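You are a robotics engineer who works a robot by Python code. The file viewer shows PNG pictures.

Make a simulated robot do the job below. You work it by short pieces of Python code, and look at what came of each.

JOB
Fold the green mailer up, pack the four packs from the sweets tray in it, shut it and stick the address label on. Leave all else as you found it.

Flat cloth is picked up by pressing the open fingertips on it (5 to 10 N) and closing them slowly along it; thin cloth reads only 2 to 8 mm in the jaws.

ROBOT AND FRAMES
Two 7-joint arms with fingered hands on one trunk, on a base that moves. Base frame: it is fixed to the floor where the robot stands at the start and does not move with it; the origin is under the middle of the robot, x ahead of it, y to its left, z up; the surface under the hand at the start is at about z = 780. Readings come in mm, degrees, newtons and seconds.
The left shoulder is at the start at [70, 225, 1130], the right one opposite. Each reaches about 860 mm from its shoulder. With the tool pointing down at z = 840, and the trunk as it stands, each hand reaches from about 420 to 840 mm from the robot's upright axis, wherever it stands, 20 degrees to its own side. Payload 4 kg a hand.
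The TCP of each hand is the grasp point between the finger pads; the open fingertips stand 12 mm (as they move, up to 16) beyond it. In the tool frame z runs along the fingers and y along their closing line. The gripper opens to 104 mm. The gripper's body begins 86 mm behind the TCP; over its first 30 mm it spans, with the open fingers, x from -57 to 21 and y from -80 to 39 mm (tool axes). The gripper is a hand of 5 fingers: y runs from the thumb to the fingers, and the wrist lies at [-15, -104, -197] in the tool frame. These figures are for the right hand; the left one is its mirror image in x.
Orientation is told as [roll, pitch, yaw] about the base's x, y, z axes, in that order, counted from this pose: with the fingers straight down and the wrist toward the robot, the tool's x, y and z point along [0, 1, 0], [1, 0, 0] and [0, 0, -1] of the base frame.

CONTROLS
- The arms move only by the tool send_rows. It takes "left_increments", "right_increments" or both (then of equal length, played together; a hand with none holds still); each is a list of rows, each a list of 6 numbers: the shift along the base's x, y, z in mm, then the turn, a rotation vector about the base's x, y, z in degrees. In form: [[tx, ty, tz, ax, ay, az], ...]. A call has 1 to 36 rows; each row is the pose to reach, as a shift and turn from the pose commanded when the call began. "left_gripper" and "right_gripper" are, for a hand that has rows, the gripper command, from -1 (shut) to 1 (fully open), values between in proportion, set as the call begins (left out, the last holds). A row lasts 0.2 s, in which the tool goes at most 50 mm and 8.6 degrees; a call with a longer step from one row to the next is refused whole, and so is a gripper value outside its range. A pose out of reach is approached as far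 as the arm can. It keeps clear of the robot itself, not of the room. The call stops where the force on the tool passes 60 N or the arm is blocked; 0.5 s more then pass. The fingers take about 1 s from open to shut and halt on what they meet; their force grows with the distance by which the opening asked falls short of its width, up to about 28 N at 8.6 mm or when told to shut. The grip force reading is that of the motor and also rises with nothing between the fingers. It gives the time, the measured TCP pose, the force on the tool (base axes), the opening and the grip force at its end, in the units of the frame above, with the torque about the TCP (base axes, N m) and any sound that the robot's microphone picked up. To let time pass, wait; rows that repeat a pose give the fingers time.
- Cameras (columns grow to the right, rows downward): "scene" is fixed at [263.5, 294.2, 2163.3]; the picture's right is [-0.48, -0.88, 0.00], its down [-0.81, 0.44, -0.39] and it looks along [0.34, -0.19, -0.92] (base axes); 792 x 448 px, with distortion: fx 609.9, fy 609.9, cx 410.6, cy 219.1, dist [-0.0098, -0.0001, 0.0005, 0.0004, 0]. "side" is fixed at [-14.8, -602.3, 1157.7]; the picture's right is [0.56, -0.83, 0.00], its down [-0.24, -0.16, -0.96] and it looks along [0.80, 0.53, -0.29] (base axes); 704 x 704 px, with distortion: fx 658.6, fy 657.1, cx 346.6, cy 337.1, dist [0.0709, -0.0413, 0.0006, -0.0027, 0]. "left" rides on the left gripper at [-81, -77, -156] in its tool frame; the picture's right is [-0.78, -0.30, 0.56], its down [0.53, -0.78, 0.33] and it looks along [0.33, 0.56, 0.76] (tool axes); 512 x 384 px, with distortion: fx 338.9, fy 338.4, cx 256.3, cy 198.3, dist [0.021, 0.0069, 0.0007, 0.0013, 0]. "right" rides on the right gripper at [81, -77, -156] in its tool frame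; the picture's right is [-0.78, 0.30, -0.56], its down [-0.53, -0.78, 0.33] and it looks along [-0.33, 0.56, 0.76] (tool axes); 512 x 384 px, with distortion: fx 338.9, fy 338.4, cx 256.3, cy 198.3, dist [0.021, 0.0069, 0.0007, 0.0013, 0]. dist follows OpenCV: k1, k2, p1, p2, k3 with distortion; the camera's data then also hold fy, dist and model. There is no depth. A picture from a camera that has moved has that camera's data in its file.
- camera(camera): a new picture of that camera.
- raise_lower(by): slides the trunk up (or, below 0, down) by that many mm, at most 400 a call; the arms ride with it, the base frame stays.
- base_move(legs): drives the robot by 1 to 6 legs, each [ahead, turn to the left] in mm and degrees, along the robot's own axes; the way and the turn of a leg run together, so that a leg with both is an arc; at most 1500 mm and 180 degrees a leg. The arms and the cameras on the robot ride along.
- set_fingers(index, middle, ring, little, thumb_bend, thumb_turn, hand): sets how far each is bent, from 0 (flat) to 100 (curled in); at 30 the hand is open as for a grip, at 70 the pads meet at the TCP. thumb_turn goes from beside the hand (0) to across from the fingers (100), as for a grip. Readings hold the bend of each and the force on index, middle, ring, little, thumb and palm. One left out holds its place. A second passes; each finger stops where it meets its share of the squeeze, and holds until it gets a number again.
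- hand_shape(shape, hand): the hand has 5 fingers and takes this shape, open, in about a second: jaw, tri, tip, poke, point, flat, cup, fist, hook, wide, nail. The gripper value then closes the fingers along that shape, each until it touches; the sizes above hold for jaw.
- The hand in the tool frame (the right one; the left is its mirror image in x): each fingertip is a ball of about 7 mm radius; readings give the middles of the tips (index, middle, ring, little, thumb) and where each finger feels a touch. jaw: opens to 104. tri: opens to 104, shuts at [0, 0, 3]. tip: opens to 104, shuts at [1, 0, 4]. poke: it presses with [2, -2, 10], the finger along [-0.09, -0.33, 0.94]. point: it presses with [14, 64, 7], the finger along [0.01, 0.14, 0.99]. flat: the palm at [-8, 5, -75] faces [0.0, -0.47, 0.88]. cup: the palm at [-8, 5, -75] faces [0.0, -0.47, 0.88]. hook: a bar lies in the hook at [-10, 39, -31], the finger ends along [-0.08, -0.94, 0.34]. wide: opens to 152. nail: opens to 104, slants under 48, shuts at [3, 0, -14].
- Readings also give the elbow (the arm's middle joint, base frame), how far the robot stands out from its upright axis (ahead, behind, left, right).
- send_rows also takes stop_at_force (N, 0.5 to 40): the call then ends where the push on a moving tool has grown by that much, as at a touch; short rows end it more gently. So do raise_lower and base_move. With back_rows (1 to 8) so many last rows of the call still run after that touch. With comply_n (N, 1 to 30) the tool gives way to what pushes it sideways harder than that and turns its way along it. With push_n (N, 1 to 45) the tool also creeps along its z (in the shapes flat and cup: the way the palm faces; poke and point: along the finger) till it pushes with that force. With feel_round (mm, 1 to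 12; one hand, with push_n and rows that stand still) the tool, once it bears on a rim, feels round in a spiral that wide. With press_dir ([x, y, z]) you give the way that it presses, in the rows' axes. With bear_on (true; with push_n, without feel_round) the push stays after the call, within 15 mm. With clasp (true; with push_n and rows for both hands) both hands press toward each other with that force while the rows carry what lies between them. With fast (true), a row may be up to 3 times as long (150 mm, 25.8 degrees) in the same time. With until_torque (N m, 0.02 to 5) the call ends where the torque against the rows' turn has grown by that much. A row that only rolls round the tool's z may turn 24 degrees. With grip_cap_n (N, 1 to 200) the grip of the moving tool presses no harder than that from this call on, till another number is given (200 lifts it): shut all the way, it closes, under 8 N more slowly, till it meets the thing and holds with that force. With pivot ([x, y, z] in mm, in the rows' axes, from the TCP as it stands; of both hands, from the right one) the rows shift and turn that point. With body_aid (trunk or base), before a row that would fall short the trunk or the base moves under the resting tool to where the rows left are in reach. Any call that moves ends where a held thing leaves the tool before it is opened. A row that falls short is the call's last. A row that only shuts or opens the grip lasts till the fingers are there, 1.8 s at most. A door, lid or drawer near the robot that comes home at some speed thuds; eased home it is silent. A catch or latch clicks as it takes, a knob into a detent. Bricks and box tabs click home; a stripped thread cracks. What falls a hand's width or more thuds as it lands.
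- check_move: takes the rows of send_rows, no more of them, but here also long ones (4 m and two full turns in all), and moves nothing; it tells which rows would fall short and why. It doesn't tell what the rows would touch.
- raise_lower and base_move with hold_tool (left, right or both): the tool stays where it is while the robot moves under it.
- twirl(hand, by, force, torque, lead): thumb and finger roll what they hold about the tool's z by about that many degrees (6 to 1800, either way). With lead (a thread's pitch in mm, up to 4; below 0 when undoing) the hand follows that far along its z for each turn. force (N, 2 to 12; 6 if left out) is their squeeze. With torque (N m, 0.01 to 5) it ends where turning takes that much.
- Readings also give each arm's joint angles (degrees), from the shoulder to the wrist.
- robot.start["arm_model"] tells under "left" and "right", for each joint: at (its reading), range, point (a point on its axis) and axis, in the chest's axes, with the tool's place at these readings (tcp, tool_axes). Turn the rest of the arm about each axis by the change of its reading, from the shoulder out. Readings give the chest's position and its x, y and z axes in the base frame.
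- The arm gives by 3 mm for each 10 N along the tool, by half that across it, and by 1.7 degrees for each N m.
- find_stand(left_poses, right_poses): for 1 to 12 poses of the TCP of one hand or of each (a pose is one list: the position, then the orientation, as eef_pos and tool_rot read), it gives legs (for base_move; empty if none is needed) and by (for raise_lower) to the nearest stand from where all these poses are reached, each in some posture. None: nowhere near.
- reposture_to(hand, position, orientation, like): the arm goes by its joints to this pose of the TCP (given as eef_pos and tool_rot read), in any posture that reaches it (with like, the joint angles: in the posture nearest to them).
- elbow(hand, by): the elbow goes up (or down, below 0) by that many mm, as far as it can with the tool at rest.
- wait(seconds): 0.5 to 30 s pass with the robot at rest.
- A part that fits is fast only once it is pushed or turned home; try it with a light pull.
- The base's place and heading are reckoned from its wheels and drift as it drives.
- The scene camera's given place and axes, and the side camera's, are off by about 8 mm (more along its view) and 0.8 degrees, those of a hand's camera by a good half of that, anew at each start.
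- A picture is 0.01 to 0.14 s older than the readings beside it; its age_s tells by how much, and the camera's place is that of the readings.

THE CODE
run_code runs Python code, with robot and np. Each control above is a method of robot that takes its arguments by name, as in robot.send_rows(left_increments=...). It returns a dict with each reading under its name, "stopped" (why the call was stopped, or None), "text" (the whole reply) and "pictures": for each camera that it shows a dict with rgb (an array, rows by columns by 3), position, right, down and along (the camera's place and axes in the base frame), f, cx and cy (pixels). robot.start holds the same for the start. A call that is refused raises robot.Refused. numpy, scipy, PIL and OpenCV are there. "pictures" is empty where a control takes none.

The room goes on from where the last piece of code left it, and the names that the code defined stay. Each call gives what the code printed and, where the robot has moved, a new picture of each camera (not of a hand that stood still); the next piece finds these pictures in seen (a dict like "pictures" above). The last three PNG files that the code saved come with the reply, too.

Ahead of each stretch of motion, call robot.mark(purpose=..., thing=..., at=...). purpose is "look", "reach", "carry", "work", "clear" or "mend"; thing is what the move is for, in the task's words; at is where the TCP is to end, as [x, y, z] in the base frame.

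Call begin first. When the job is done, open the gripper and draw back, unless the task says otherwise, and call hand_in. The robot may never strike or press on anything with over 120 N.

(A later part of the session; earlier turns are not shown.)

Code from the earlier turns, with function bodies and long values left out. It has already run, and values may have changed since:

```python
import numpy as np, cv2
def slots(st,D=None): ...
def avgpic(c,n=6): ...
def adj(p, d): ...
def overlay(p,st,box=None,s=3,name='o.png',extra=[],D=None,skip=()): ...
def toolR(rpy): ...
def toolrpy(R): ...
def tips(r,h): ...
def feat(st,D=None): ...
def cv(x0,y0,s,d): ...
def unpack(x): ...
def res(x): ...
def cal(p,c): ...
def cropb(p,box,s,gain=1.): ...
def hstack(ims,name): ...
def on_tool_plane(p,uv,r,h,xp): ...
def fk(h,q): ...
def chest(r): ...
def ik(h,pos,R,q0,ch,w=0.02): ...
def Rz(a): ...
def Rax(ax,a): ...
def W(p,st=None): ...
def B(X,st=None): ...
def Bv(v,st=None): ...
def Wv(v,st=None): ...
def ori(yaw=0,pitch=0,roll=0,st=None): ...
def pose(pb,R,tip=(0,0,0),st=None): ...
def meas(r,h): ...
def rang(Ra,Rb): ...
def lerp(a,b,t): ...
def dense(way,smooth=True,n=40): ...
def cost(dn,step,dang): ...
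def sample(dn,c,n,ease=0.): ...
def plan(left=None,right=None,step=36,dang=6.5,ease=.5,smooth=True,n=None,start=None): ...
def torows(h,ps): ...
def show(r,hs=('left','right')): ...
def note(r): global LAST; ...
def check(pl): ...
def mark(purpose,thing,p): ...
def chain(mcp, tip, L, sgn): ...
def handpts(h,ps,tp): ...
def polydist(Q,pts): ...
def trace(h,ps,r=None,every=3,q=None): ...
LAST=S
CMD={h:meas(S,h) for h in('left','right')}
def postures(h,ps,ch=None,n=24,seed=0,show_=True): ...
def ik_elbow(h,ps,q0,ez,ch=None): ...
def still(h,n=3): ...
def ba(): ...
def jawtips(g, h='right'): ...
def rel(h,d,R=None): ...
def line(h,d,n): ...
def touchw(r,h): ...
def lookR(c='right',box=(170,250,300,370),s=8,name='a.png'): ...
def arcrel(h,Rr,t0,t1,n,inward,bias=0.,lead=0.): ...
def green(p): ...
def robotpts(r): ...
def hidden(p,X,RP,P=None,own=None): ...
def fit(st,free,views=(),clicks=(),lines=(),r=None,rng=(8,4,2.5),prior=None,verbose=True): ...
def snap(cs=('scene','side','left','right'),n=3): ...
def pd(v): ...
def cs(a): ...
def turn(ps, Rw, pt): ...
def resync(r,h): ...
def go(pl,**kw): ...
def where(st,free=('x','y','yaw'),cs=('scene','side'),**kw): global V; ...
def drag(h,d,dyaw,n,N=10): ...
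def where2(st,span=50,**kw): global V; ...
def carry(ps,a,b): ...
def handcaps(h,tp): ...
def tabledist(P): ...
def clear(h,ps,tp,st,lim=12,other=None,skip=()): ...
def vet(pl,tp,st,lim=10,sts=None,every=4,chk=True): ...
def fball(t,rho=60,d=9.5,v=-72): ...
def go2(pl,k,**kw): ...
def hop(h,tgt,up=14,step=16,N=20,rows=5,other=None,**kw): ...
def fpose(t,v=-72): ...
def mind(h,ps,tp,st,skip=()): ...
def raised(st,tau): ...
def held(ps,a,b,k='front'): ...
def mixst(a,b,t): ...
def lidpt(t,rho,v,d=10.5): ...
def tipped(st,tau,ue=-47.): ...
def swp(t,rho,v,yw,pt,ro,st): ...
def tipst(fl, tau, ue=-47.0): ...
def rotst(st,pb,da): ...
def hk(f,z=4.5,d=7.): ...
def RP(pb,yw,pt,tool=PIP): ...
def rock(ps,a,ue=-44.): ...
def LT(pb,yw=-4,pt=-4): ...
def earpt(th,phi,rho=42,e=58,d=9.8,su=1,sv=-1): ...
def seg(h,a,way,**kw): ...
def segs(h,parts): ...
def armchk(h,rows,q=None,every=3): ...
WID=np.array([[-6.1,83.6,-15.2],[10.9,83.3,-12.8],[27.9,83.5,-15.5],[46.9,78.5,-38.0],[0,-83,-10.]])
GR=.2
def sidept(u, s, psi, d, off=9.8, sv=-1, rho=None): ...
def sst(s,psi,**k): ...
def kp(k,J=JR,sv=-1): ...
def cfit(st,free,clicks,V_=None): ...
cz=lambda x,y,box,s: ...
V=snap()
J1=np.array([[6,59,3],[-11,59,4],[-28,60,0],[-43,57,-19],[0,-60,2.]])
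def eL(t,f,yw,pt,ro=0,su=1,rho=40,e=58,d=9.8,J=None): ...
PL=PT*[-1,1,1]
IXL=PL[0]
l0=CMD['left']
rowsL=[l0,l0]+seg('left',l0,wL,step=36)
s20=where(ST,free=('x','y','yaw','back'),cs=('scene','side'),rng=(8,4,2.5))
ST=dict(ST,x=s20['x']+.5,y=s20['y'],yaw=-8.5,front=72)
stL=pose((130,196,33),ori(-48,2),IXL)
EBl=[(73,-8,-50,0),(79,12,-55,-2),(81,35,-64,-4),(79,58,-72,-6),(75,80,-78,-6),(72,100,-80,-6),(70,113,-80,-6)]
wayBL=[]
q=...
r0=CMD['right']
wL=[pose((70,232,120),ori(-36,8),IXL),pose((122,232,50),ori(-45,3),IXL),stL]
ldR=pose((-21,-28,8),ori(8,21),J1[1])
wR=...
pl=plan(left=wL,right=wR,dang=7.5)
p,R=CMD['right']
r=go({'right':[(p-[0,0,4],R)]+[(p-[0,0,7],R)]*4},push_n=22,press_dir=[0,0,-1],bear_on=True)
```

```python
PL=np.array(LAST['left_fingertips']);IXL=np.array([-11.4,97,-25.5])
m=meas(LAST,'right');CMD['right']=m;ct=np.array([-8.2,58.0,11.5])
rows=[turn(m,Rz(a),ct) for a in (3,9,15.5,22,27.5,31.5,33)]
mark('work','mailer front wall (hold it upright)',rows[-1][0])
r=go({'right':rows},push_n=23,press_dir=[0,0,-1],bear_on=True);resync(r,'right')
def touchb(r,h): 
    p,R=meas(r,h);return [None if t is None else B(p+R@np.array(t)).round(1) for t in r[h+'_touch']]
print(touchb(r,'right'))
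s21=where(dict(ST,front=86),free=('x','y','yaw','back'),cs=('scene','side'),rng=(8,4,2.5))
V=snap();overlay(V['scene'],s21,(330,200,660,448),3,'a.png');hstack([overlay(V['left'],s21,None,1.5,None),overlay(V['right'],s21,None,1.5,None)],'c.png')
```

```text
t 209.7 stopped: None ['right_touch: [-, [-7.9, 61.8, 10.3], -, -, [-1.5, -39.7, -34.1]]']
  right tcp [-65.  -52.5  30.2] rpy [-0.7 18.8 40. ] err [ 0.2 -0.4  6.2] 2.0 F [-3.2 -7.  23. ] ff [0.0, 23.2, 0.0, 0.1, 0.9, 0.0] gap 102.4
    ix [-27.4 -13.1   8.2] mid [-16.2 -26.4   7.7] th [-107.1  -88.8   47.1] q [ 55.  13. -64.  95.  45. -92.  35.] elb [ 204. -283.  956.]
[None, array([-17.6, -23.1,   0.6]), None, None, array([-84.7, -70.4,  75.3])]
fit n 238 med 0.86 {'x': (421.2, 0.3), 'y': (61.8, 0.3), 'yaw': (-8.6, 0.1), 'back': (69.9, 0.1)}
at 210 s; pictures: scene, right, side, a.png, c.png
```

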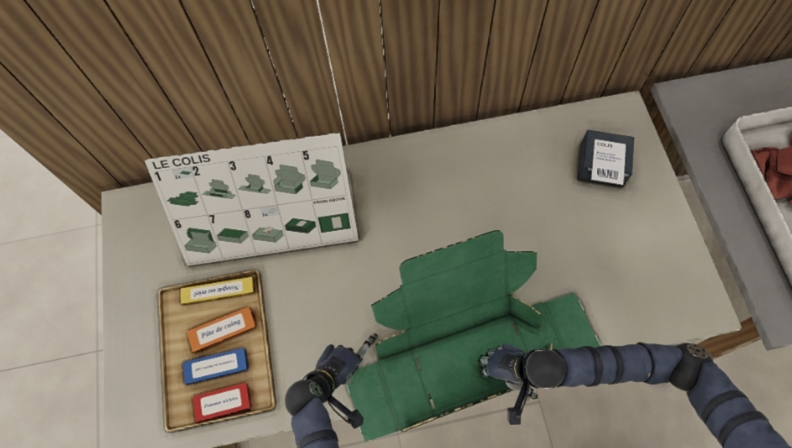

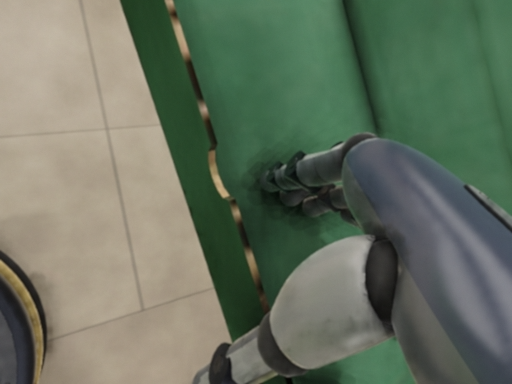

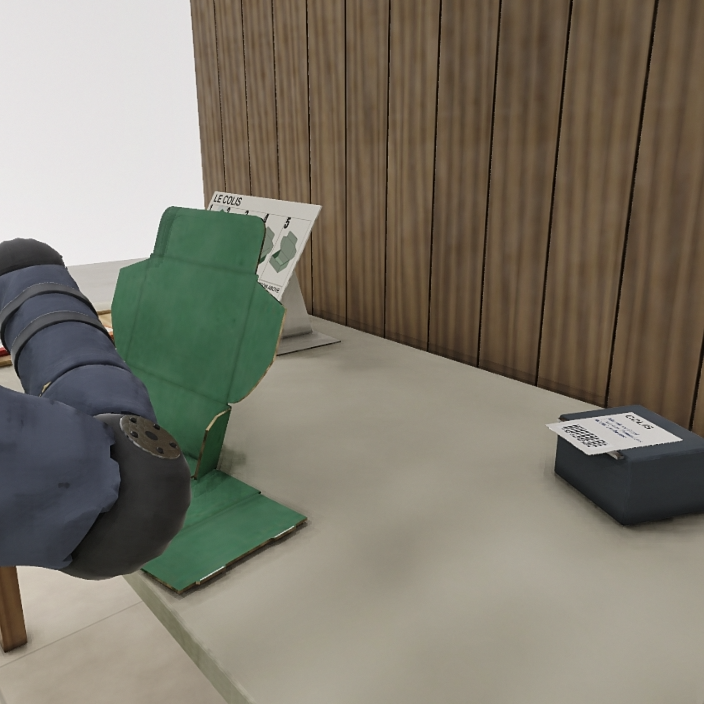

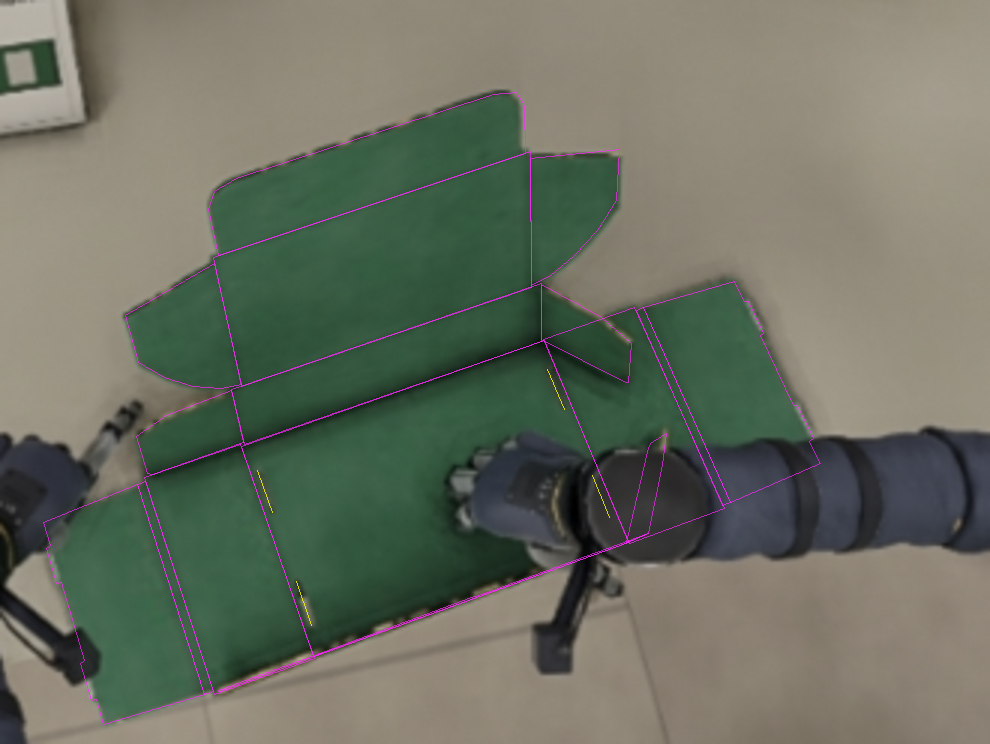

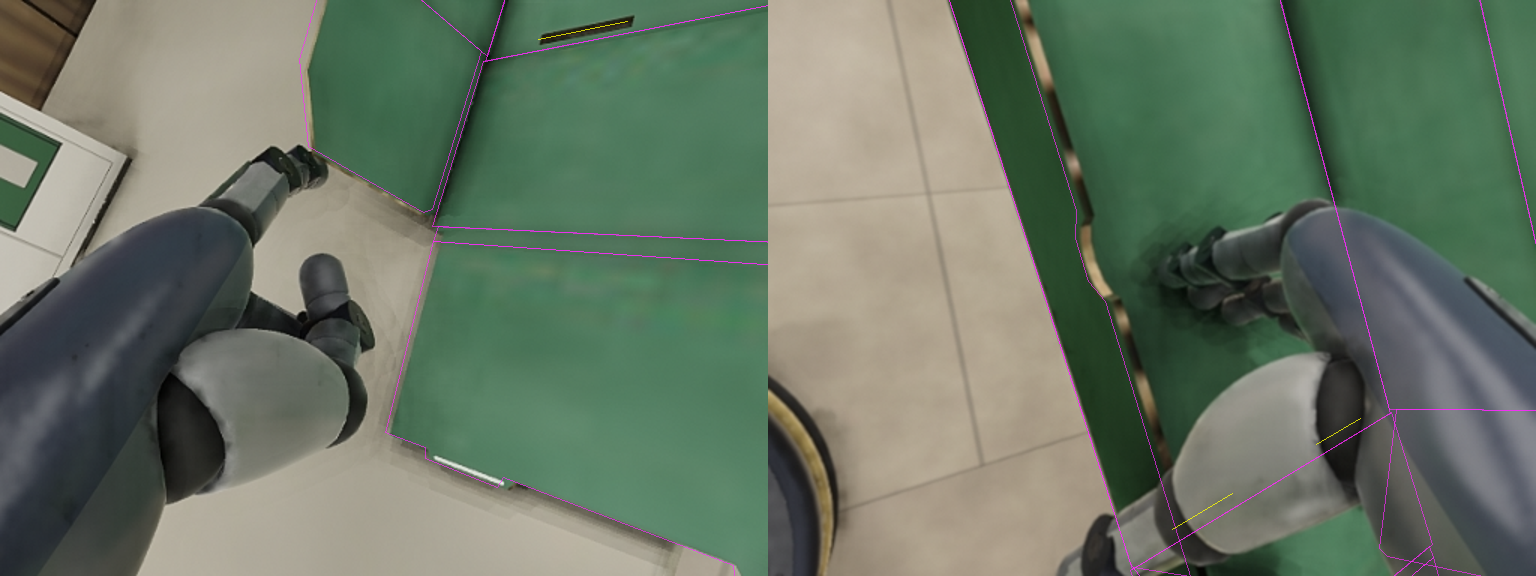

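```python
ST=dict(ST,x=421.,y=61.6,yaw=-8.55,front=89)
wayBL=[eL(*a,J=[IXL],e=60,rho=40,d=9.8+max(0,(35-a[1])*.22)) for a in EBl]
P_=lambda pb,y,p:pose(pb,ori(y,p),IXL)
outBL=[P_(earpt(70,90,40,58,sv=1),-79,-7),P_(earpt(70,62,40,62,14,sv=1),-77,-8),P_((-10,205,45),-74,-9),P_((-72,221,42),-70,-9),P_((-106,206,40),-68,-9),P_((-108,184,40),-68,-9)]
EFl=[(89,-6,-68),(91,10,-66),(91,32,-66),(90,55,-68),(88,80,-70),(86,100,-72),(85,113,-74)]
wayFL=[P_(earpt(t,f,40,57,su=-1,sv=1),y,-9) for t,f,y in EFl]
for ps in outBL: print(clear('left',ps,PL,dict(ST,eBL=56),lim=12))
for (t,f,y),ps in zip(EFl,wayFL): print(f,clear('left',ps,PL,dict(ST,eBL=56,front=t,eFL=max(f,0)),lim=12))
r1=seg('left',CMD['left'],wayBL,step=22);r2=seg('left',r1[-1],outBL,step=32);r3=seg('left',r2[-1],wayFL,step=22)
q=armchk('left',r1+r2+r3,every=6)
mark('work','mailer left back ear (fold in)',wayBL[-1][0])
r=go({'left':r1})
mark('reach','mailer left front ear',outBL[-1][0])
r=go({'left':r2})
V=snap();s_=dict(ST,eBL=55);overlay(V['scene'],s_,(330,200,660,448),3,'a.png');hstack([overlay(V['left'],s_,None,1.5,None),overlay(V['right'],s_,None,1.5,None)],'c.png')
```

```text
['ixP-eBL:4']
['ix-eBL:-1']
[]
[]
[]
[]
-6 ['ix-eFL:6']
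10 ['ix-eFL:0']
32 ['ix-eFL:1']
55 ['ix-eFL:1']
80 ['ix-eFL:1']
100 ['ix-eFL:1']
113 ['ix-eFL:1']
l 0 [  79.   39. -100.   45.  131.  -54.  -68.] e 0.0 0.0 elb [ 191.  417. 1079.] cam 1042 lim 33
l 6 [ 77.  38. -94.  42. 137. -74. -96.] e 0.0 0.0 elb [ 193.  411. 1069.] cam 1038 lim 27
l 12 [  74.   42.  -91.   37.  140.  -77. -101.] e 0.0 0.0 elb [ 176.  430. 1060.] cam 1054 lim 24
l 18 [ 69.  73. -94.  86. 137. -54. -90.] e 0.0 0.0 elb [  36.  533. 1089.] cam 1139 lim 27
l 24 [ 73.  56. -94.  73. 135. -57. -86.] e 0.0 0.0 elb [ 119.  487. 1072.] cam 1101 lim 29
l 25 [ 73.  55. -94.  74. 135. -57. -86.] e 0.0 0.0 elb [ 125.  482. 1071.] cam 1097 lim 29
t 212.9 stopped: None ['left_touch: [[-13.6, 101.4, -19.3], -, -, -, -]', 'right_touch: [-, [-7.2, 62.2, 12.5], -, -, [-2.8, -43.8, -31.2]]']
  left tcp [ 34.9 202.1  21.1] rpy [  0.4  -6.4 -79.9] err [ 0.4 -0.4 -1.2] 0.6 F [-0.4  1.5  0.2] ff [0.7, 0.1, 0.0, 0.0, 0.0, 0.1] gap 42.7
    ix [ 34.  111.3  51.5] mid [ 42.  216.3  77.3] th [ 32.7 168.6  58.9] q [ 77.  37. -94.  45. 137. -72. -94.] elb [ 199.  406. 1071.]
t 215.6 stopped: None ['right_touch: [-, [-6.8, 61.8, 12.2], -, -, [-2.8, -43.8, -32.1]]']
  left tcp [-131.6  274.5   -3. ] rpy [  0.4  -8.9 -68. ] err [ 0.3  1.1 -2.6] 0.4 F [-0.8 -0.8 -0.4] ff [0.1, 0.0, 0.0, 0.0, 0.0, 0.1] gap 45.0
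    ix [-109.3  185.1   35.2] mid [-128.5  292.1   52.6] th [-127.5  242.8   36.2] q [ 68.  73. -93.  85. 138. -54. -91.] elb [  39.  534. 1086.]
at 222 s; pictures: scene, right, left, side, a.png, c.png
```

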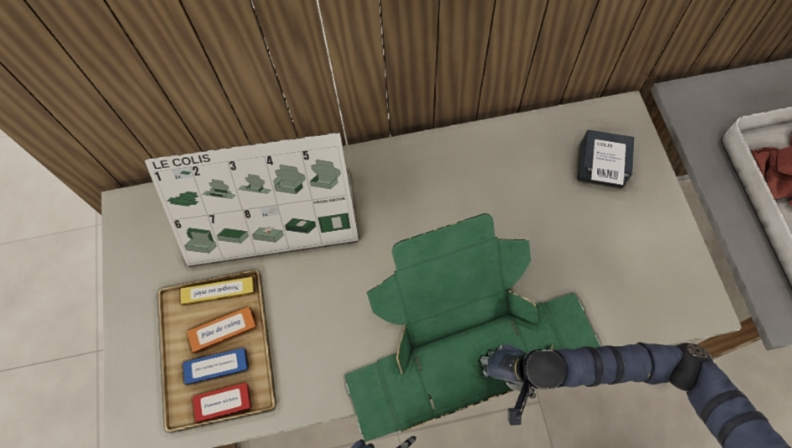

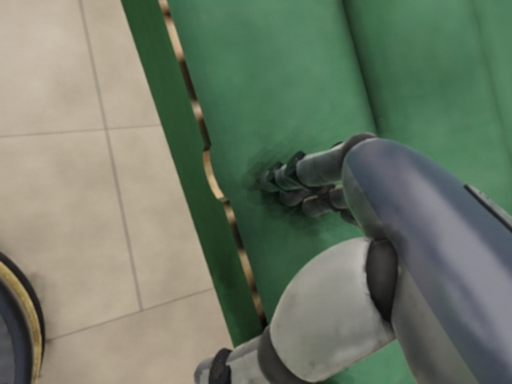

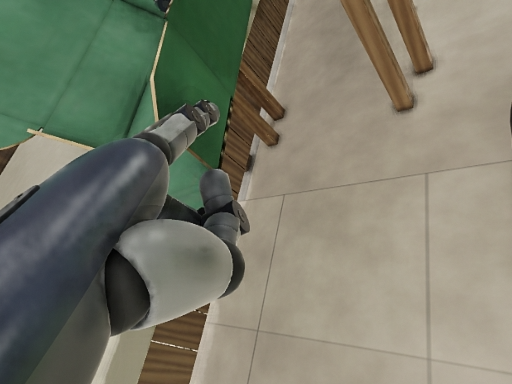

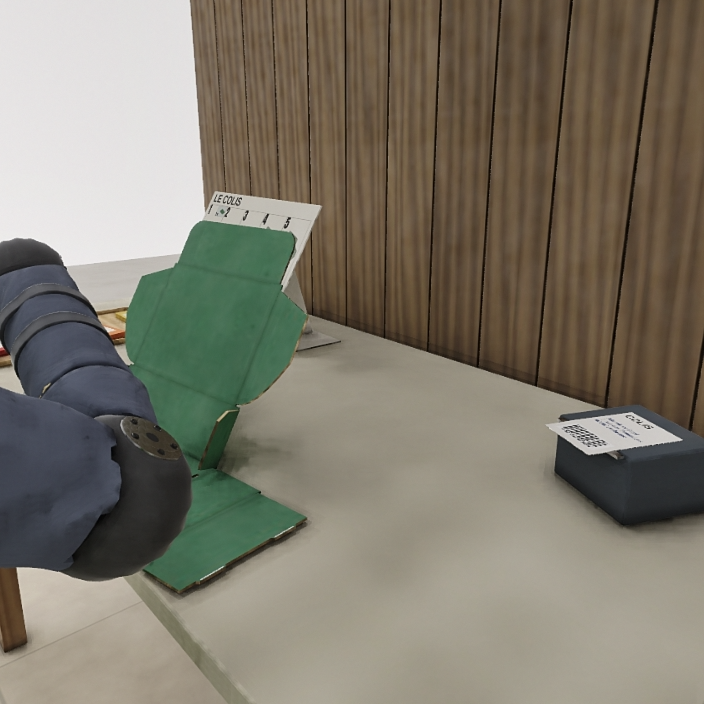

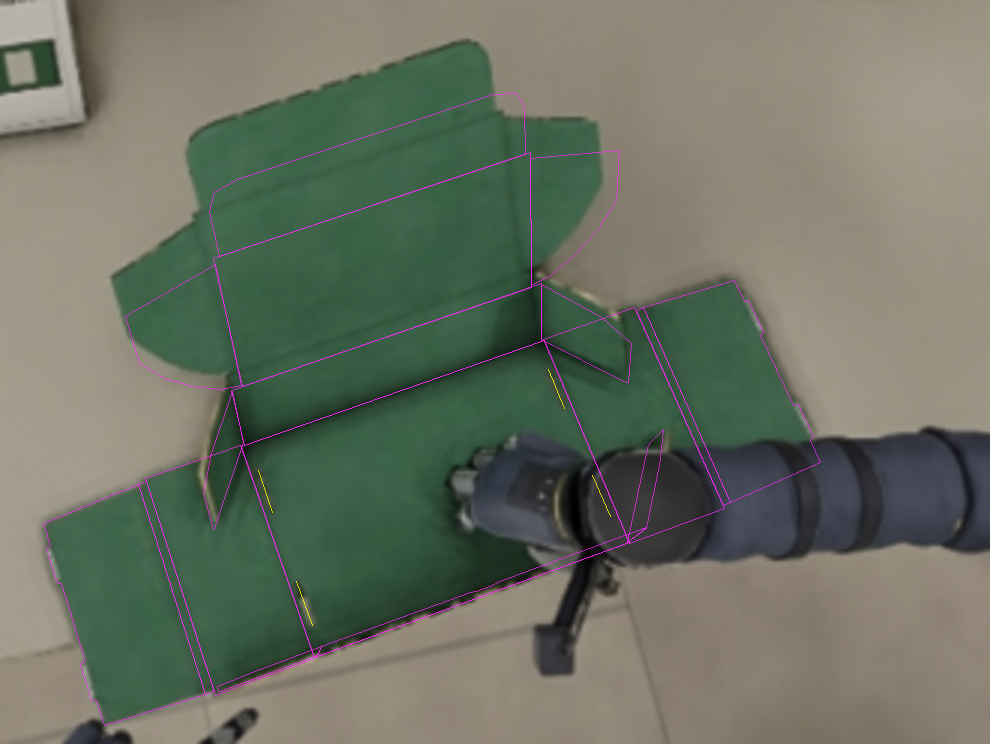

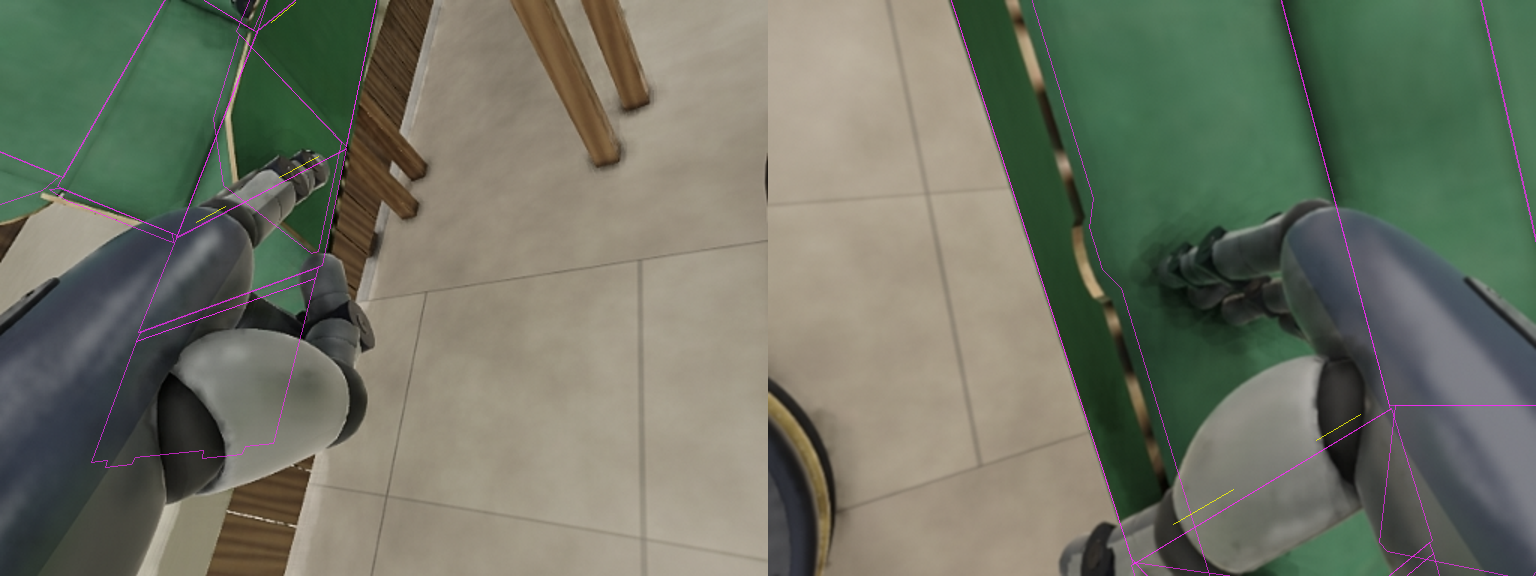

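```python
s22=fit(dict(ST,back=57,eBL=55),['back'],[V['scene'],V['side']],rng=(8,4,2.5))
ST=dict(ST,back=s22['back'],eBL=55,front=87.5)
mark('work','mailer left front ear (fold in)',wayFL[-1][0])
outFL=[P_(earpt(87,90,40,57,su=-1,sv=1),-72,-9),P_(earpt(87,62,40,62,14,su=-1,sv=1),-70,-10),P_((-8,200,52),-66,-12)]
r3=seg('left',CMD['left'],wayFL,step=22);r4=seg('left',r3[-1],outFL,step=30)
r=go({'left':r3+r4})
def corner(th,rho=52,v=106,d=10.5): return lidpt(th,rho,v,d)
q=np.array(LAST['left_joint angles'])
for a in [((100,175,52),-60,-16),((133,135,42),-60,-18),(corner(44),-62,-20),(corner(57),-63,-20),(corner(70),-64,-20),(corner(80),-65,-20)]:
    ps=P_(*a);q,e,ea,pts=ik('left',ps[0],ps[1],q,chest(LAST))
    print(np.round(a[0]),q.round(),round(e,1),[(b,clear('left',ps,PL,dict(ST,back=b,eFL=55),lim=6)) for b in (57,70,80,90)])
```

```text
fit n 267 med 0.89 {'back': (59.3, 0.1)}
t 226.0 stopped: None ['right_touch: [-, [-6.8, 62.5, 11.8], -, -, [-2.6, -41.1, -33.3]]']
  left tcp [-33.4 285.9   5.2] rpy [  0.2 -12.4 -66.4] err [ 0.6 -0.6 -1.7] 0.5 F [ 0.   0.5 -0.4] ff [0.0, 0.0, 0.0, 0.0, 0.0, 0.0] gap 45.4
    ix [ -8.4 198.7  50.1] mid [-32.  306.7  59.7] th [-29.2 256.7  46.2] q [ 69.  56. -89.  59. 142. -64. -94.] elb [ 116.  486. 1062.]
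[100 175  52] [ 70.  35. -86.  29. 145. -68. -96.] 0.0 [(57, []), (70, []), (80, []), (90, [])]
[133 135  42] [  70.   21.  -84.    8.  147.  -73. -102.] 1.2 [(57, []), (70, []), (80, []), (90, [])]
[126. 106.  29.] [  68.   19.  -83.    8.  148.  -72. -104.] 0.5 [(57, ['ixM-back:-5', 'ixM-eBL:-6', 'thP-tL:5', 'thP-iL:5', 'ringP-table:3']), (70, ['ixM-back:4', 'ixP-eBL:3', 'thP-tL:5', 'thP-iL:5', 'ringP-table:3']), (80, ['thP-tL:5', 'thP-iL:5', 'ringP-table:3']), (90, ['thP-tL:5', 'thP-iL:5', 'ringP-table:3'])]
[119. 106.  38.] [  68.   25.  -84.   21.  148.  -68. -100.] 0.0 [(57, ['ixM-back:-9', 'ixP-eBL:-10']), (70, ['ixM-back:-3', 'ixM-eBL:-3']), (80, ['ixM-back:5', 'ixP-eBL:4']), (90, [])]
[109. 106.  45.] [ 68.  29. -84.  28. 147. -66. -98.] 0.0 [(57, ['ix-back:-6', 'ixP-eBL:-10']), (70, ['ixM-back:-9', 'ixM-eBL:-9']), (80, ['ixM-back:-3', 'ixM-eBL:-4']), (90, ['ixM-back:6', 'ixP-eBL:6'])]
[101. 106.  49.] [ 68.  31. -85.  32. 147. -66. -98.] 0.0 [(57, ['ix-back:3', 'ixP-eBL:-10']), (70, ['ix-back:-7', 'ixP-eBL:-10']), (80, ['ixM-back:-9', 'ixM-eBL:-9']), (90, ['ixM-back:-1', 'ixM-eBL:-1', 'ixP-wL:4'])]
at 226 s; pictures: scene, right, left, side
```

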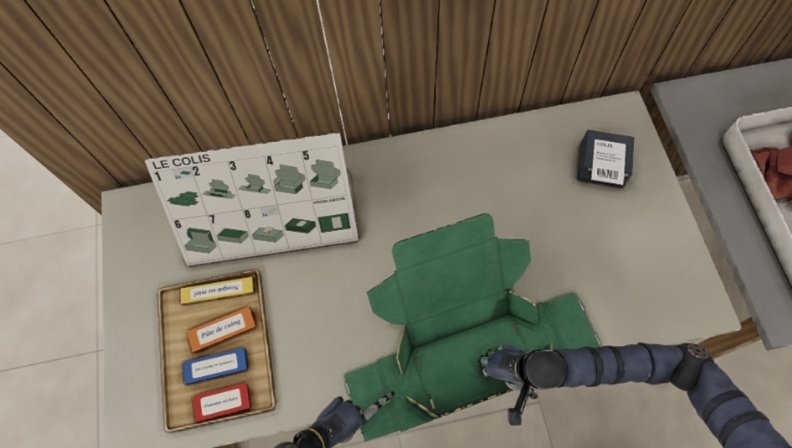

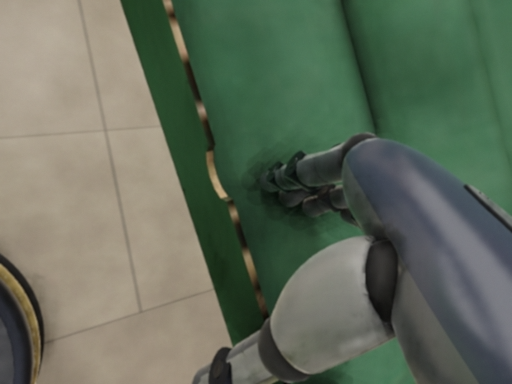

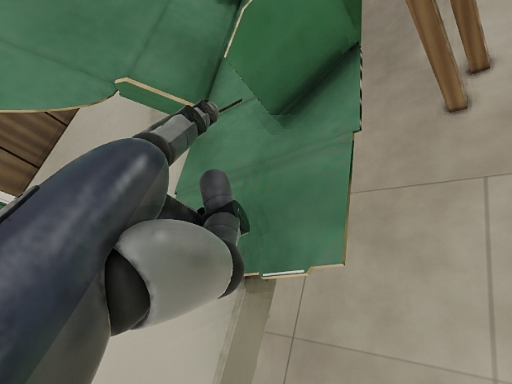

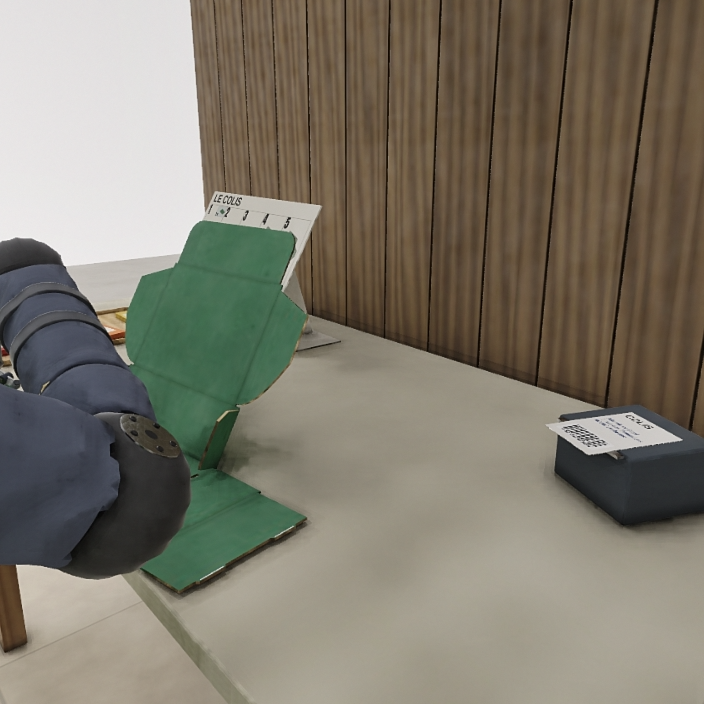

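```python
ST['eFL']=55
w1=[P_((50,205,56),-60,-14),P_((105,172,48),-58,-15),P_((125,141,40),-58,-15),P_((127,122,37),-59,-16)]
w2=[P_((122,109,38),-61,-17),P_((111,106,44),-63,-18)]
w3=[P_((110,128,54),-61,-17),P_((92,172,66),-58,-16),P_((50,215,90),-54,-20)]
q=np.array(LAST['left_joint angles'])
for ps in w1+w2+w3:
    q,e,ea,pts=ik('left',ps[0],ps[1],q,chest(LAST));print(B(ps[0]+ps[1]@IXL).round(),q[3].round(),round(e,1),[(b,clear('left',ps,PL,dict(ST,back=b),lim=6)) for b in (59,75,83)])
rows=segs('left',[(w1+w2,dict(step=26)),(w3,dict(step=32))]);print(len(rows))
print(robot.check_move(left_increments=torows('left',rows))['text'][:200])
```

```text
[ 50. 205.  56.] 48.0 0.0 [(59, []), (75, []), (83, [])]
[105. 172.  48.] 34.0 0.0 [(59, []), (75, []), (83, [])]
[125. 141.  40.] 29.0 0.0 [(59, []), (75, []), (83, [])]
[127. 122.  37.] 29.0 0.0 [(59, ['ixM-back:3', 'ixM-eBL:3']), (75, []), (83, [])]
[122. 109.  38.] 30.0 0.0 [(59, ['ixM-back:-8', 'ixM-eBL:-9']), (75, ['ixM-back:4', 'ixM-eBL:3']), (83, [])]
[111. 106.  44.] 33.0 0.0 [(59, ['ix-back:-7', 'ixP-eBL:-10']), (75, ['ixM-back:-6', 'ixM-eBL:-7']), (83, ['ixM-back:1', 'ixM-eBL:-0'])]
[110. 128.  54.] 36.0 0.0 [(59, ['ix-back:-0', 'ix-eBL:-6']), (75, ['ix-back:6', 'ixM-eBL:5']), (83, [])]
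[ 92. 172.  66.] 43.0 0.0 [(59, []), (75, []), (83, [])]
[ 50. 215.  90.] 57.0 0.0 [(59, []), (75, []), (83, [])]
14
every row is in reach
left fingertips at the last pose, as now bent (base frame): [[501.0, 266.0, 872.0], [471.0, 372.0, 865.0], [483.0, 383.0, 870.0], [491.0, 390.0, 874.0], [478.0, 320.0, 859.0]]
at 226 s; pictures: scene, side
```

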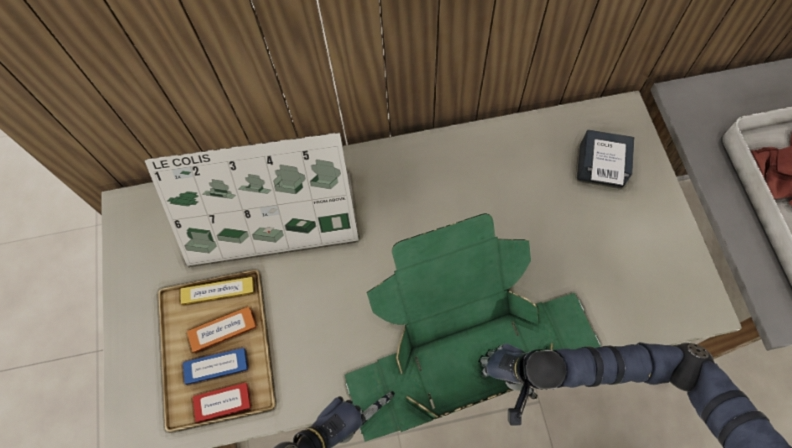

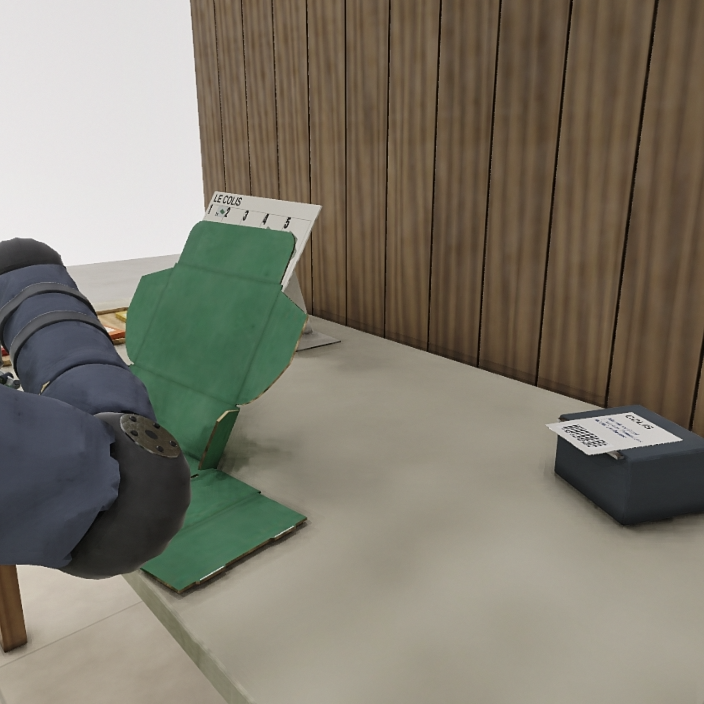

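```python
w2=[P_((122,109,38),-61,-17),P_((112,106,43),-63,-18),P_((104,105,46),-63,-18)]
w3=[P_((109,122,52),-61,-17),P_((96,168,64),-58,-16),P_((50,215,90),-54,-20)]
rows=segs('left',[(w1+w2,dict(step=24)),(w3,dict(step=28))])
mark('work','mailer back wall (raise it again)',w2[-1][0])
r=go({'left':rows})
s23=where(dict(ST,back=72),free=('x','y','yaw','back'),cs=('scene','side'),rng=(14,8,4,2.5))
overlay(V['scene'],s23,(330,200,660,448),3,'a.png');
```

```text
t 229.8 stopped: None ['right_touch: [-, [-6.9, 62.1, 11.1], -, -, [-3.3, -42.8, -31.6]]']
  left tcp [ 12.1 288.8  30.9] rpy [  0.6 -20.4 -54. ] err [ 1.3  0.4 -2. ] 0.7 F [ 0.3 -0.1 -1.1] ff [0.0, 0.1, 0.0, 0.1, 0.1, 0.0] gap 44.7
    ix [ 50.  215.8  87.5] mid [  4.3 315.2  82.4] th [ 18.7 265.8  75.4] q [ 64.  55. -78.  57. 144. -58. -89.] elb [ 115.  487. 1048.]
fit n 250 med 1.03 {'x': (421.7, 0.3), 'y': (62.0, 0.3), 'yaw': (-8.6, 0.1), 'back': (75.3, 0.1)}
at 232 s; pictures: scene, right, left, side, a.png
```

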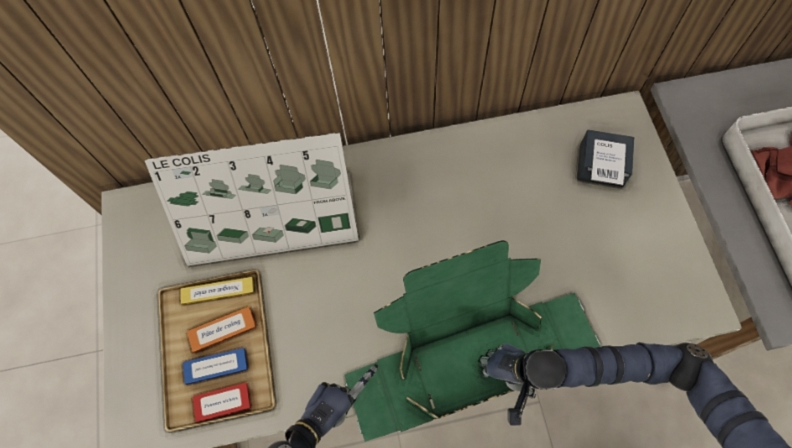

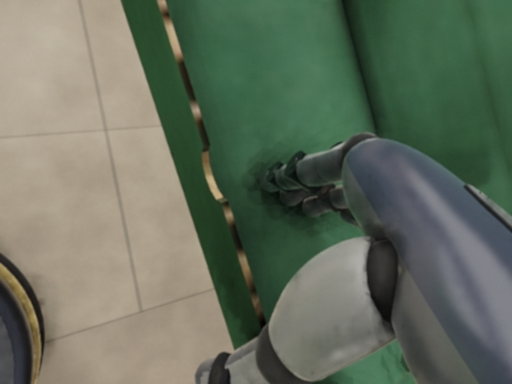

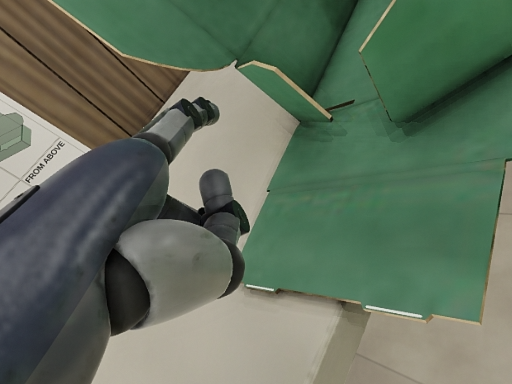

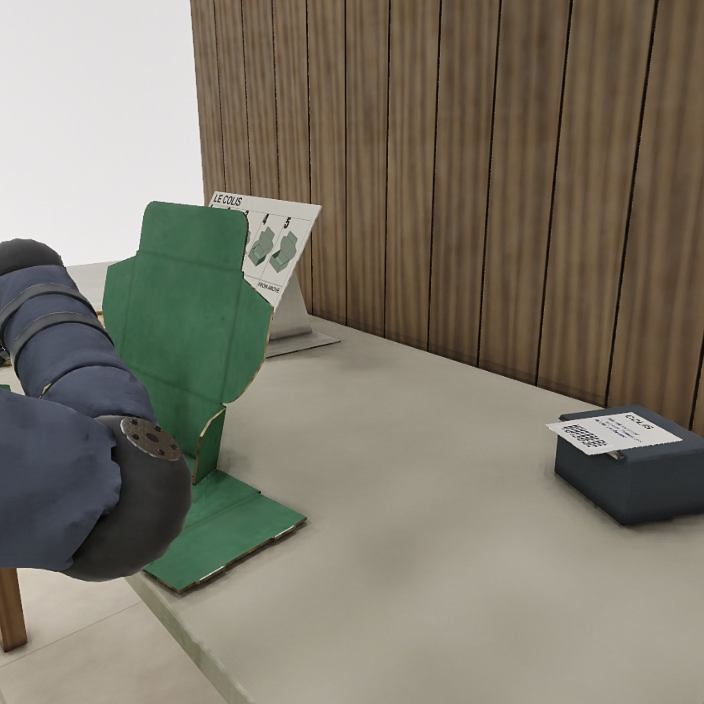

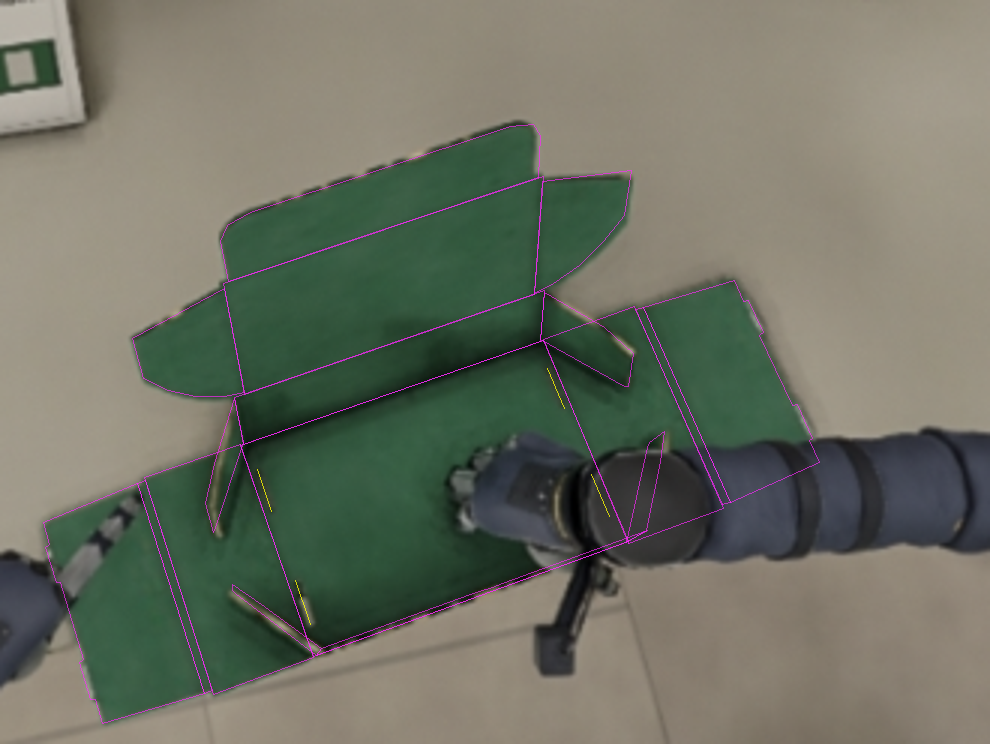

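```python
ST=dict(ST,x=421.3,y=61.8,back=75,eBL=58)
JL=np.array([[-5.7,37.5,3.4],[11.1,37.3,4.3],[26.5,38.1,.8],[43.6,40.8,-12.2],[.3,-39.3,3.3]])
def sstL(s,psi,**k):
    t=min(psi-s,90);e=max(57,min(90,s+5));return dict(ST,sL=s,tL=t,iL=psi-s-t,eFL=e,eBL=e,**k)
kl=lambda k,J=None:kp(k,JL if J is None else J,sv=1)
for u,d,off in [(-110,68,58),(-80,55,58),(-60,47,58),(-44,42,58),(-44,42,62)]:
    print((u,d,off),clear('left',kl((u,0,0,d,off,-26,-57)),JL,ST,lim=14))
KL=[(-44,0,0,42,58,-26,-57),(-43,8,8,43,40,-29,-57),(-40,20,20,45,28,-35,-55),(-36,34,34,47,19,-43,-52),(-30,48,48,50,13,-52,-49),(-24,63,63,53,11,-62,-46),(-18,78,78,55,10,-71,-44),(-12,91,91,56,9.8,-78,-43),(-8,91,115,56,9.8,-84,-43),(-5,91,140,56,9.8,-88,-41),(-4,91,162,56,9.8,-90,-35),(-4,91,180,55,9.8,-90,-27)]
q=np.array(LAST['left_joint angles']);q=armchk('left',[lerp(CMD['left'],kl((-110,0,0,68,58,-26,-57)),t) for t in np.linspace(.1,1,10)],every=9)
for k in KL:
    ps=kl(k);best=None
    if k[1]==k[2]:
      for s_ in range(0,100,2):
        c=[x for x in clear('left',ps,JL,sstL(s_,s_),lim=1) if 'iL' in x or 'sL' in x or 'tL' in x]
        if c: best=(s_,c)
    else: best=clear('left',ps,JL,sstL(k[1],k[2]),lim=10)
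    q,e,ea,pts=ik('left',ps[0],ps[1],q,chest(LAST))
    print(k[1:3],best,[x for x in clear('left',ps,JL,sstL(k[1],k[2]),lim=14) if 'table' in x],q.round(),round(e,1))
a,b=handpts('left',ps,JL),handpts('right',meas(LAST,'right'),J1)
print(type(a),len(a),a[0] if not isinstance(a,dict) else list(a.items())[0])
```

```text
(-110, 68, 58) []
(-80, 55, 58) []
(-60, 47, 58) ['ringP-iL:9']
(-44, 42, 58) ['midP-iL:7']
(-44, 42, 62) ['midP-iL:11']
l 0 [ 59.  59. -75.  63. 148. -52. -92.] e 0.0 0.0 elb [  88.  499. 1041.] cam 1112 lim 16
l 9 [ -13.   35.    2.   72.  155.  -55. -125.] e 0.0 0.0 elb [-111.  414.  864.] cam 1062 lim 9
(0, 0) None [] [  -2.   32.   -4.   68.  151.  -50. -124.] 0.0
(8, 8) (10, ['midP-iL:-3']) ['ring-table:12'] [  -2.   36.   -5.   73.  151.  -49. -119.] 0.0
(20, 20) (26, ['ixP-iL:-1']) [] [   0.   43.   -7.   76.  150.  -50. -111.] 0.0
(34, 34) (42, ['ixP-iL:1']) [] [   6.   50.  -12.   78.  148.  -54. -103.] 0.0
(48, 48) (54, ['ixP-iL:-2']) [] [ 15.  53. -18.  77. 144. -60. -95.] 0.0
(63, 63) (66, ['ixM-iL:-1']) [] [ 27.  52. -25.  74. 139. -69. -89.] 0.0
(78, 78) (80, ['ix-iL:-0']) [] [ 36.  48. -30.  70. 135. -77. -86.] 0.0
(91, 91) (92, ['ix-iL:-0']) [] [ 43.  44. -34.  66. 133. -82. -86.] 0.0
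(91, 115) ['ix-iL:-1'] [] [ 47.  39. -36.  60. 131. -88. -87.] 0.0
(91, 140) ['mid-iL:0'] [] [ 50.  35. -39.  57. 129. -90. -89.] 0.0
(91, 162) ['th-eFL:4', 'th-sL:3', 'mid-iL:0'] [] [ 52.  35. -42.  58. 124. -89. -88.] 0.0
(91, 180) ['th-eFL:5', 'th-sL:3', 'mid-iL:0'] [] [ 53.  35. -45.  62. 118. -86. -85.] 0.0
<class 'tuple'> 3 [[408.79 174.31 940.07]
 [408.73 170.64 936.68]
 [408.68 166.97 933.29]
 [408.62 163.3  929.89]
 [408.57 159.63 926.5 ]
 [408.51 155.96 923.1 ]
 [408.46 152.28 919.71]
 [408.4  148.61 916.32]
 [408.35 144.94 912.92]
 [408.29 141.27 909.53]
 [408.29 141.27 909.53]
 [408.71 139.99 903.48]
 [409.12 138.71 897.42]
 [409.54 137.43 891.37]
 [409.95 136.15 885.32]
 [409.95 136.15 885.32]
 [410.29 135.11 880.37]
 [410.63 134.06 875.43]
 [410.97 133.02 870.48]
 [431.4  170.03 942.76]
 [430.9  165.83 939.52]
 [430.39 161.63 936.27]
 [429.88 157.43 933.02]
 [429.37 153.23 929.78]
 [428.87 149.03 926.53]
 [428.36 144.83 923.28]
 [427.85 140.62 920.03]
 [427.34 136.42 916.79]
 [426.84 132.22 913.54]
 [426.84 132.22 913.54]
 [426.93 131.98 908.09]
 [427.01 131.74 902.64]
 [427.1  131.51 897.19]
 [427.19 131.27 891.74]
 [427.28 131.03 886.29]
 [427.28 131.03 886.29]
 [427.37 130.78 880.72]
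 [427.46 130.54 875.16]
 [427.55 130.29 869.59]
 [450.45 168.95 939.62]
 [449.75 164.83 936.88]
 [449.04 160.71 934.14]
 [448.33 156.58 931.4 ]
 [447.62 152.46 928.65]
 [446.92 148.34 925.91]
 [446.21 144.22 923.17]
 [445.5  140.1  920.43]
 [444.79 135.98 917.69]
 [444.09 131.86 914.95]
 [444.09 131.86 914.95]
 [443.94 131.49 909.75]
 [443.8  131.12 904.56]
 [443.65 130.75 899.37]
 [443.5  130.38 894.18]
 [443.36 130.   888.98]
 [443.36 130.   888.98]
 [443.21 129.63 883.68]
 [443.06 129.25 878.37]
 [442.91 128.87 873.07]
 [470.63 175.38 935.97]
 [469.77 171.29 932.98]
 [468.9  167.19 930.  ]
 [468.03 163.1  927.01]
 [467.16 159.   924.02]
 [466.29 154.91 921.03]
 [465.42 150.81 918.05]
 [464.56 146.72 915.06]
 [464.56 146.72 915.06]
 [463.9  144.09 910.54]
 [463.25 141.47 906.01]
 [462.6  138.84 901.49]
 [461.94 136.22 896.97]
 [461.94 136.22 896.97]
 [461.14 133.   891.42]
 [460.34 129.78 885.88]
 [433.05 241.54 923.44]
 [432.94 240.66 918.01]
 [432.82 239.79 912.59]
 [432.71 238.91 907.16]
 [432.59 238.03 901.73]
 [432.48 237.16 896.3 ]
 [432.36 236.28 890.87]
 [432.25 235.4  885.44]
 [432.13 234.53 880.01]
 [432.13 234.53 880.01]
 [431.63 231.06 875.58]
 [431.12 227.59 871.15]
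 [430.62 224.12 866.72]
 [430.11 220.65 862.29]
 [429.61 217.18 857.86]
 [429.1  213.71 853.43]
 [429.1  213.71 853.43]
 [428.6  210.25 849.  ]
 [428.1  206.78 844.57]
 [427.59 203.31 840.13]
 [427.09 199.84 835.7 ]
 [427.02 255.25 941.68]
 [426.25 250.13 941.75]
 [425.49 245.01 941.83]
 [424.72 239.9  941.9 ]
 [423.95 234.78 941.97]
 [423.18 229.66 942.04]
 [422.41 224.55 942.11]
 [421.64 219.43 942.18]
 [420.87 214.31 942.25]
 [420.1  209.2  942.32]
 [419.33 204.08 942.4 ]
 [418.56 198.96 942.47]
 [417.79 193.84 942.54]
 [417.02 188.73 942.61]
 [416.25 183.61 942.68]
 [451.75 251.53 941.68]
 [450.98 246.41 941.75]
 [450.21 241.3  941.83]
 [449.44 236.18 941.9 ]
 [448.67 231.06 941.97]
 [447.9  225.95 942.04]
 [447.13 220.83 942.11]
 [446.36 215.71 942.18]
 [445.59 210.6  942.25]
 [444.82 205.48 942.32]
 [444.05 200.36 942.4 ]
 [443.28 195.24 942.47]
 [442.51 190.13 942.54]
 [441.75 185.01 942.61]
 [440.98 179.89 942.68]
 [476.47 247.81 941.68]
 [475.7  242.7  941.75]
 [474.93 237.58 941.83]
 [474.16 232.46 941.9 ]
 [473.39 227.35 941.97]
 [472.62 222.23 942.04]
 [471.85 217.11 942.11]
 [471.08 212.   942.18]
 [470.31 206.88 942.25]
 [469.54 201.76 942.32]
 [468.78 196.64 942.4 ]
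 [468.01 191.53 942.47]
 [467.24 186.41 942.54]
 [466.47 181.29 942.61]
 [465.7  176.18 942.68]
 [453.3  275.34 950.89]
 [454.02 280.11 953.21]
 [454.74 284.88 955.52]
 [455.45 289.65 957.83]
 [456.17 294.42 960.14]
 [458.37 309.07 967.18]
 [459.04 313.51 969.38]
 [459.71 317.95 971.59]
 [460.38 322.39 973.79]
 [461.04 326.83 975.99]
 [461.71 331.27 978.19]
 [462.38 335.71 980.39]
 [463.05 340.15 982.6 ]
 [463.71 344.58 984.8 ]
 [362.44 316.66 960.53]
 [361.34 321.14 962.84]
 [360.24 325.62 965.16]
 [359.15 330.1  967.47]
 [358.05 334.58 969.79]
 [364.44 329.99 969.37]
 [369.5  329.43 969.74]
 [374.55 328.86 970.11]
 [379.61 328.29 970.48]
 [384.66 327.72 970.85]
 [389.72 327.15 971.22]
 [394.77 326.58 971.6 ]
 [399.83 326.01 971.97]
 [404.88 325.44 972.34]
 [409.94 324.88 972.71]
 [414.99 324.31 973.08]
 [420.05 323.74 973.45]
 [425.1  323.17 973.82]]
at 232 s; pictures: none, as the robot has not moved
```

```python
preL=kl((-100,0,0,64,58,-26,-57))
l0=CMD['left'];mid=(preL[0]+Wv([-28,22,95]),lerp(l0,preL,.62)[1])
rows=seg('left',l0,[(lerp(l0,mid,.5)[0]+[0,0,22],lerp(l0,mid,.45)[1]),mid],step=38,dang=7)
print([clear('left',p,PL,ST,lim=15) for p in rows],clear('left',mid,J1*[-1,1,1],ST,lim=25),[clear('left',lerp(mid,preL,t),JL,ST,lim=15) for t in (.2,.4,.6,.8,1)])
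mark('reach','mailer left side flap',preL[0])
r=go({'left':rows},quiet=True)
r=robot.hand_shape(shape='jaw',hand='left');note(r)
r=go(plan(left=[(lerp(mid,preL,.55)[0]+Wv([-6,3,0]),lerp(mid,preL,.6)[1]),preL],step=32),left_gripper=GR)
print(r['left_fingertips'])
V=snap(n=1);overlay(V['left'],ST,None,1.5,'a.png');
```

```text
[[], [], [], [], [], []] [] [[], [], [], [], []]
t 238.7 stopped: None ['right_touch: [-, [-6.7, 61.4, 11.9], -, -, [-2.6, -44.8, -32.4]]']
  left tcp [-125.7  265.6  -87.7] rpy [  0.6 -57.2 -26.7] err [ 0.7 -0.7 -0.8] 0.4 F [-0.8  0.4  0.7] ff [0.0, 0.0, 0.1, 0.1, 0.0, 0.0] gap 62.4
    ix [-107.   249.6  -57.8] mid [-99.7 265.1 -57.6] th [-142.1  273.7 -123. ] q [ -10.   30.    7.   71.  145.  -57. -121.] elb [-103.  393.  847.]
[[-5.9, 38.1, 3.8], [11.2, 38.0, 3.5], [28.5, 39.0, 0.2], [42.1, 40.9, -12.0], [-0.1, -39.6, 3.7]]
at 241 s; pictures: scene, left, side, a.png
```

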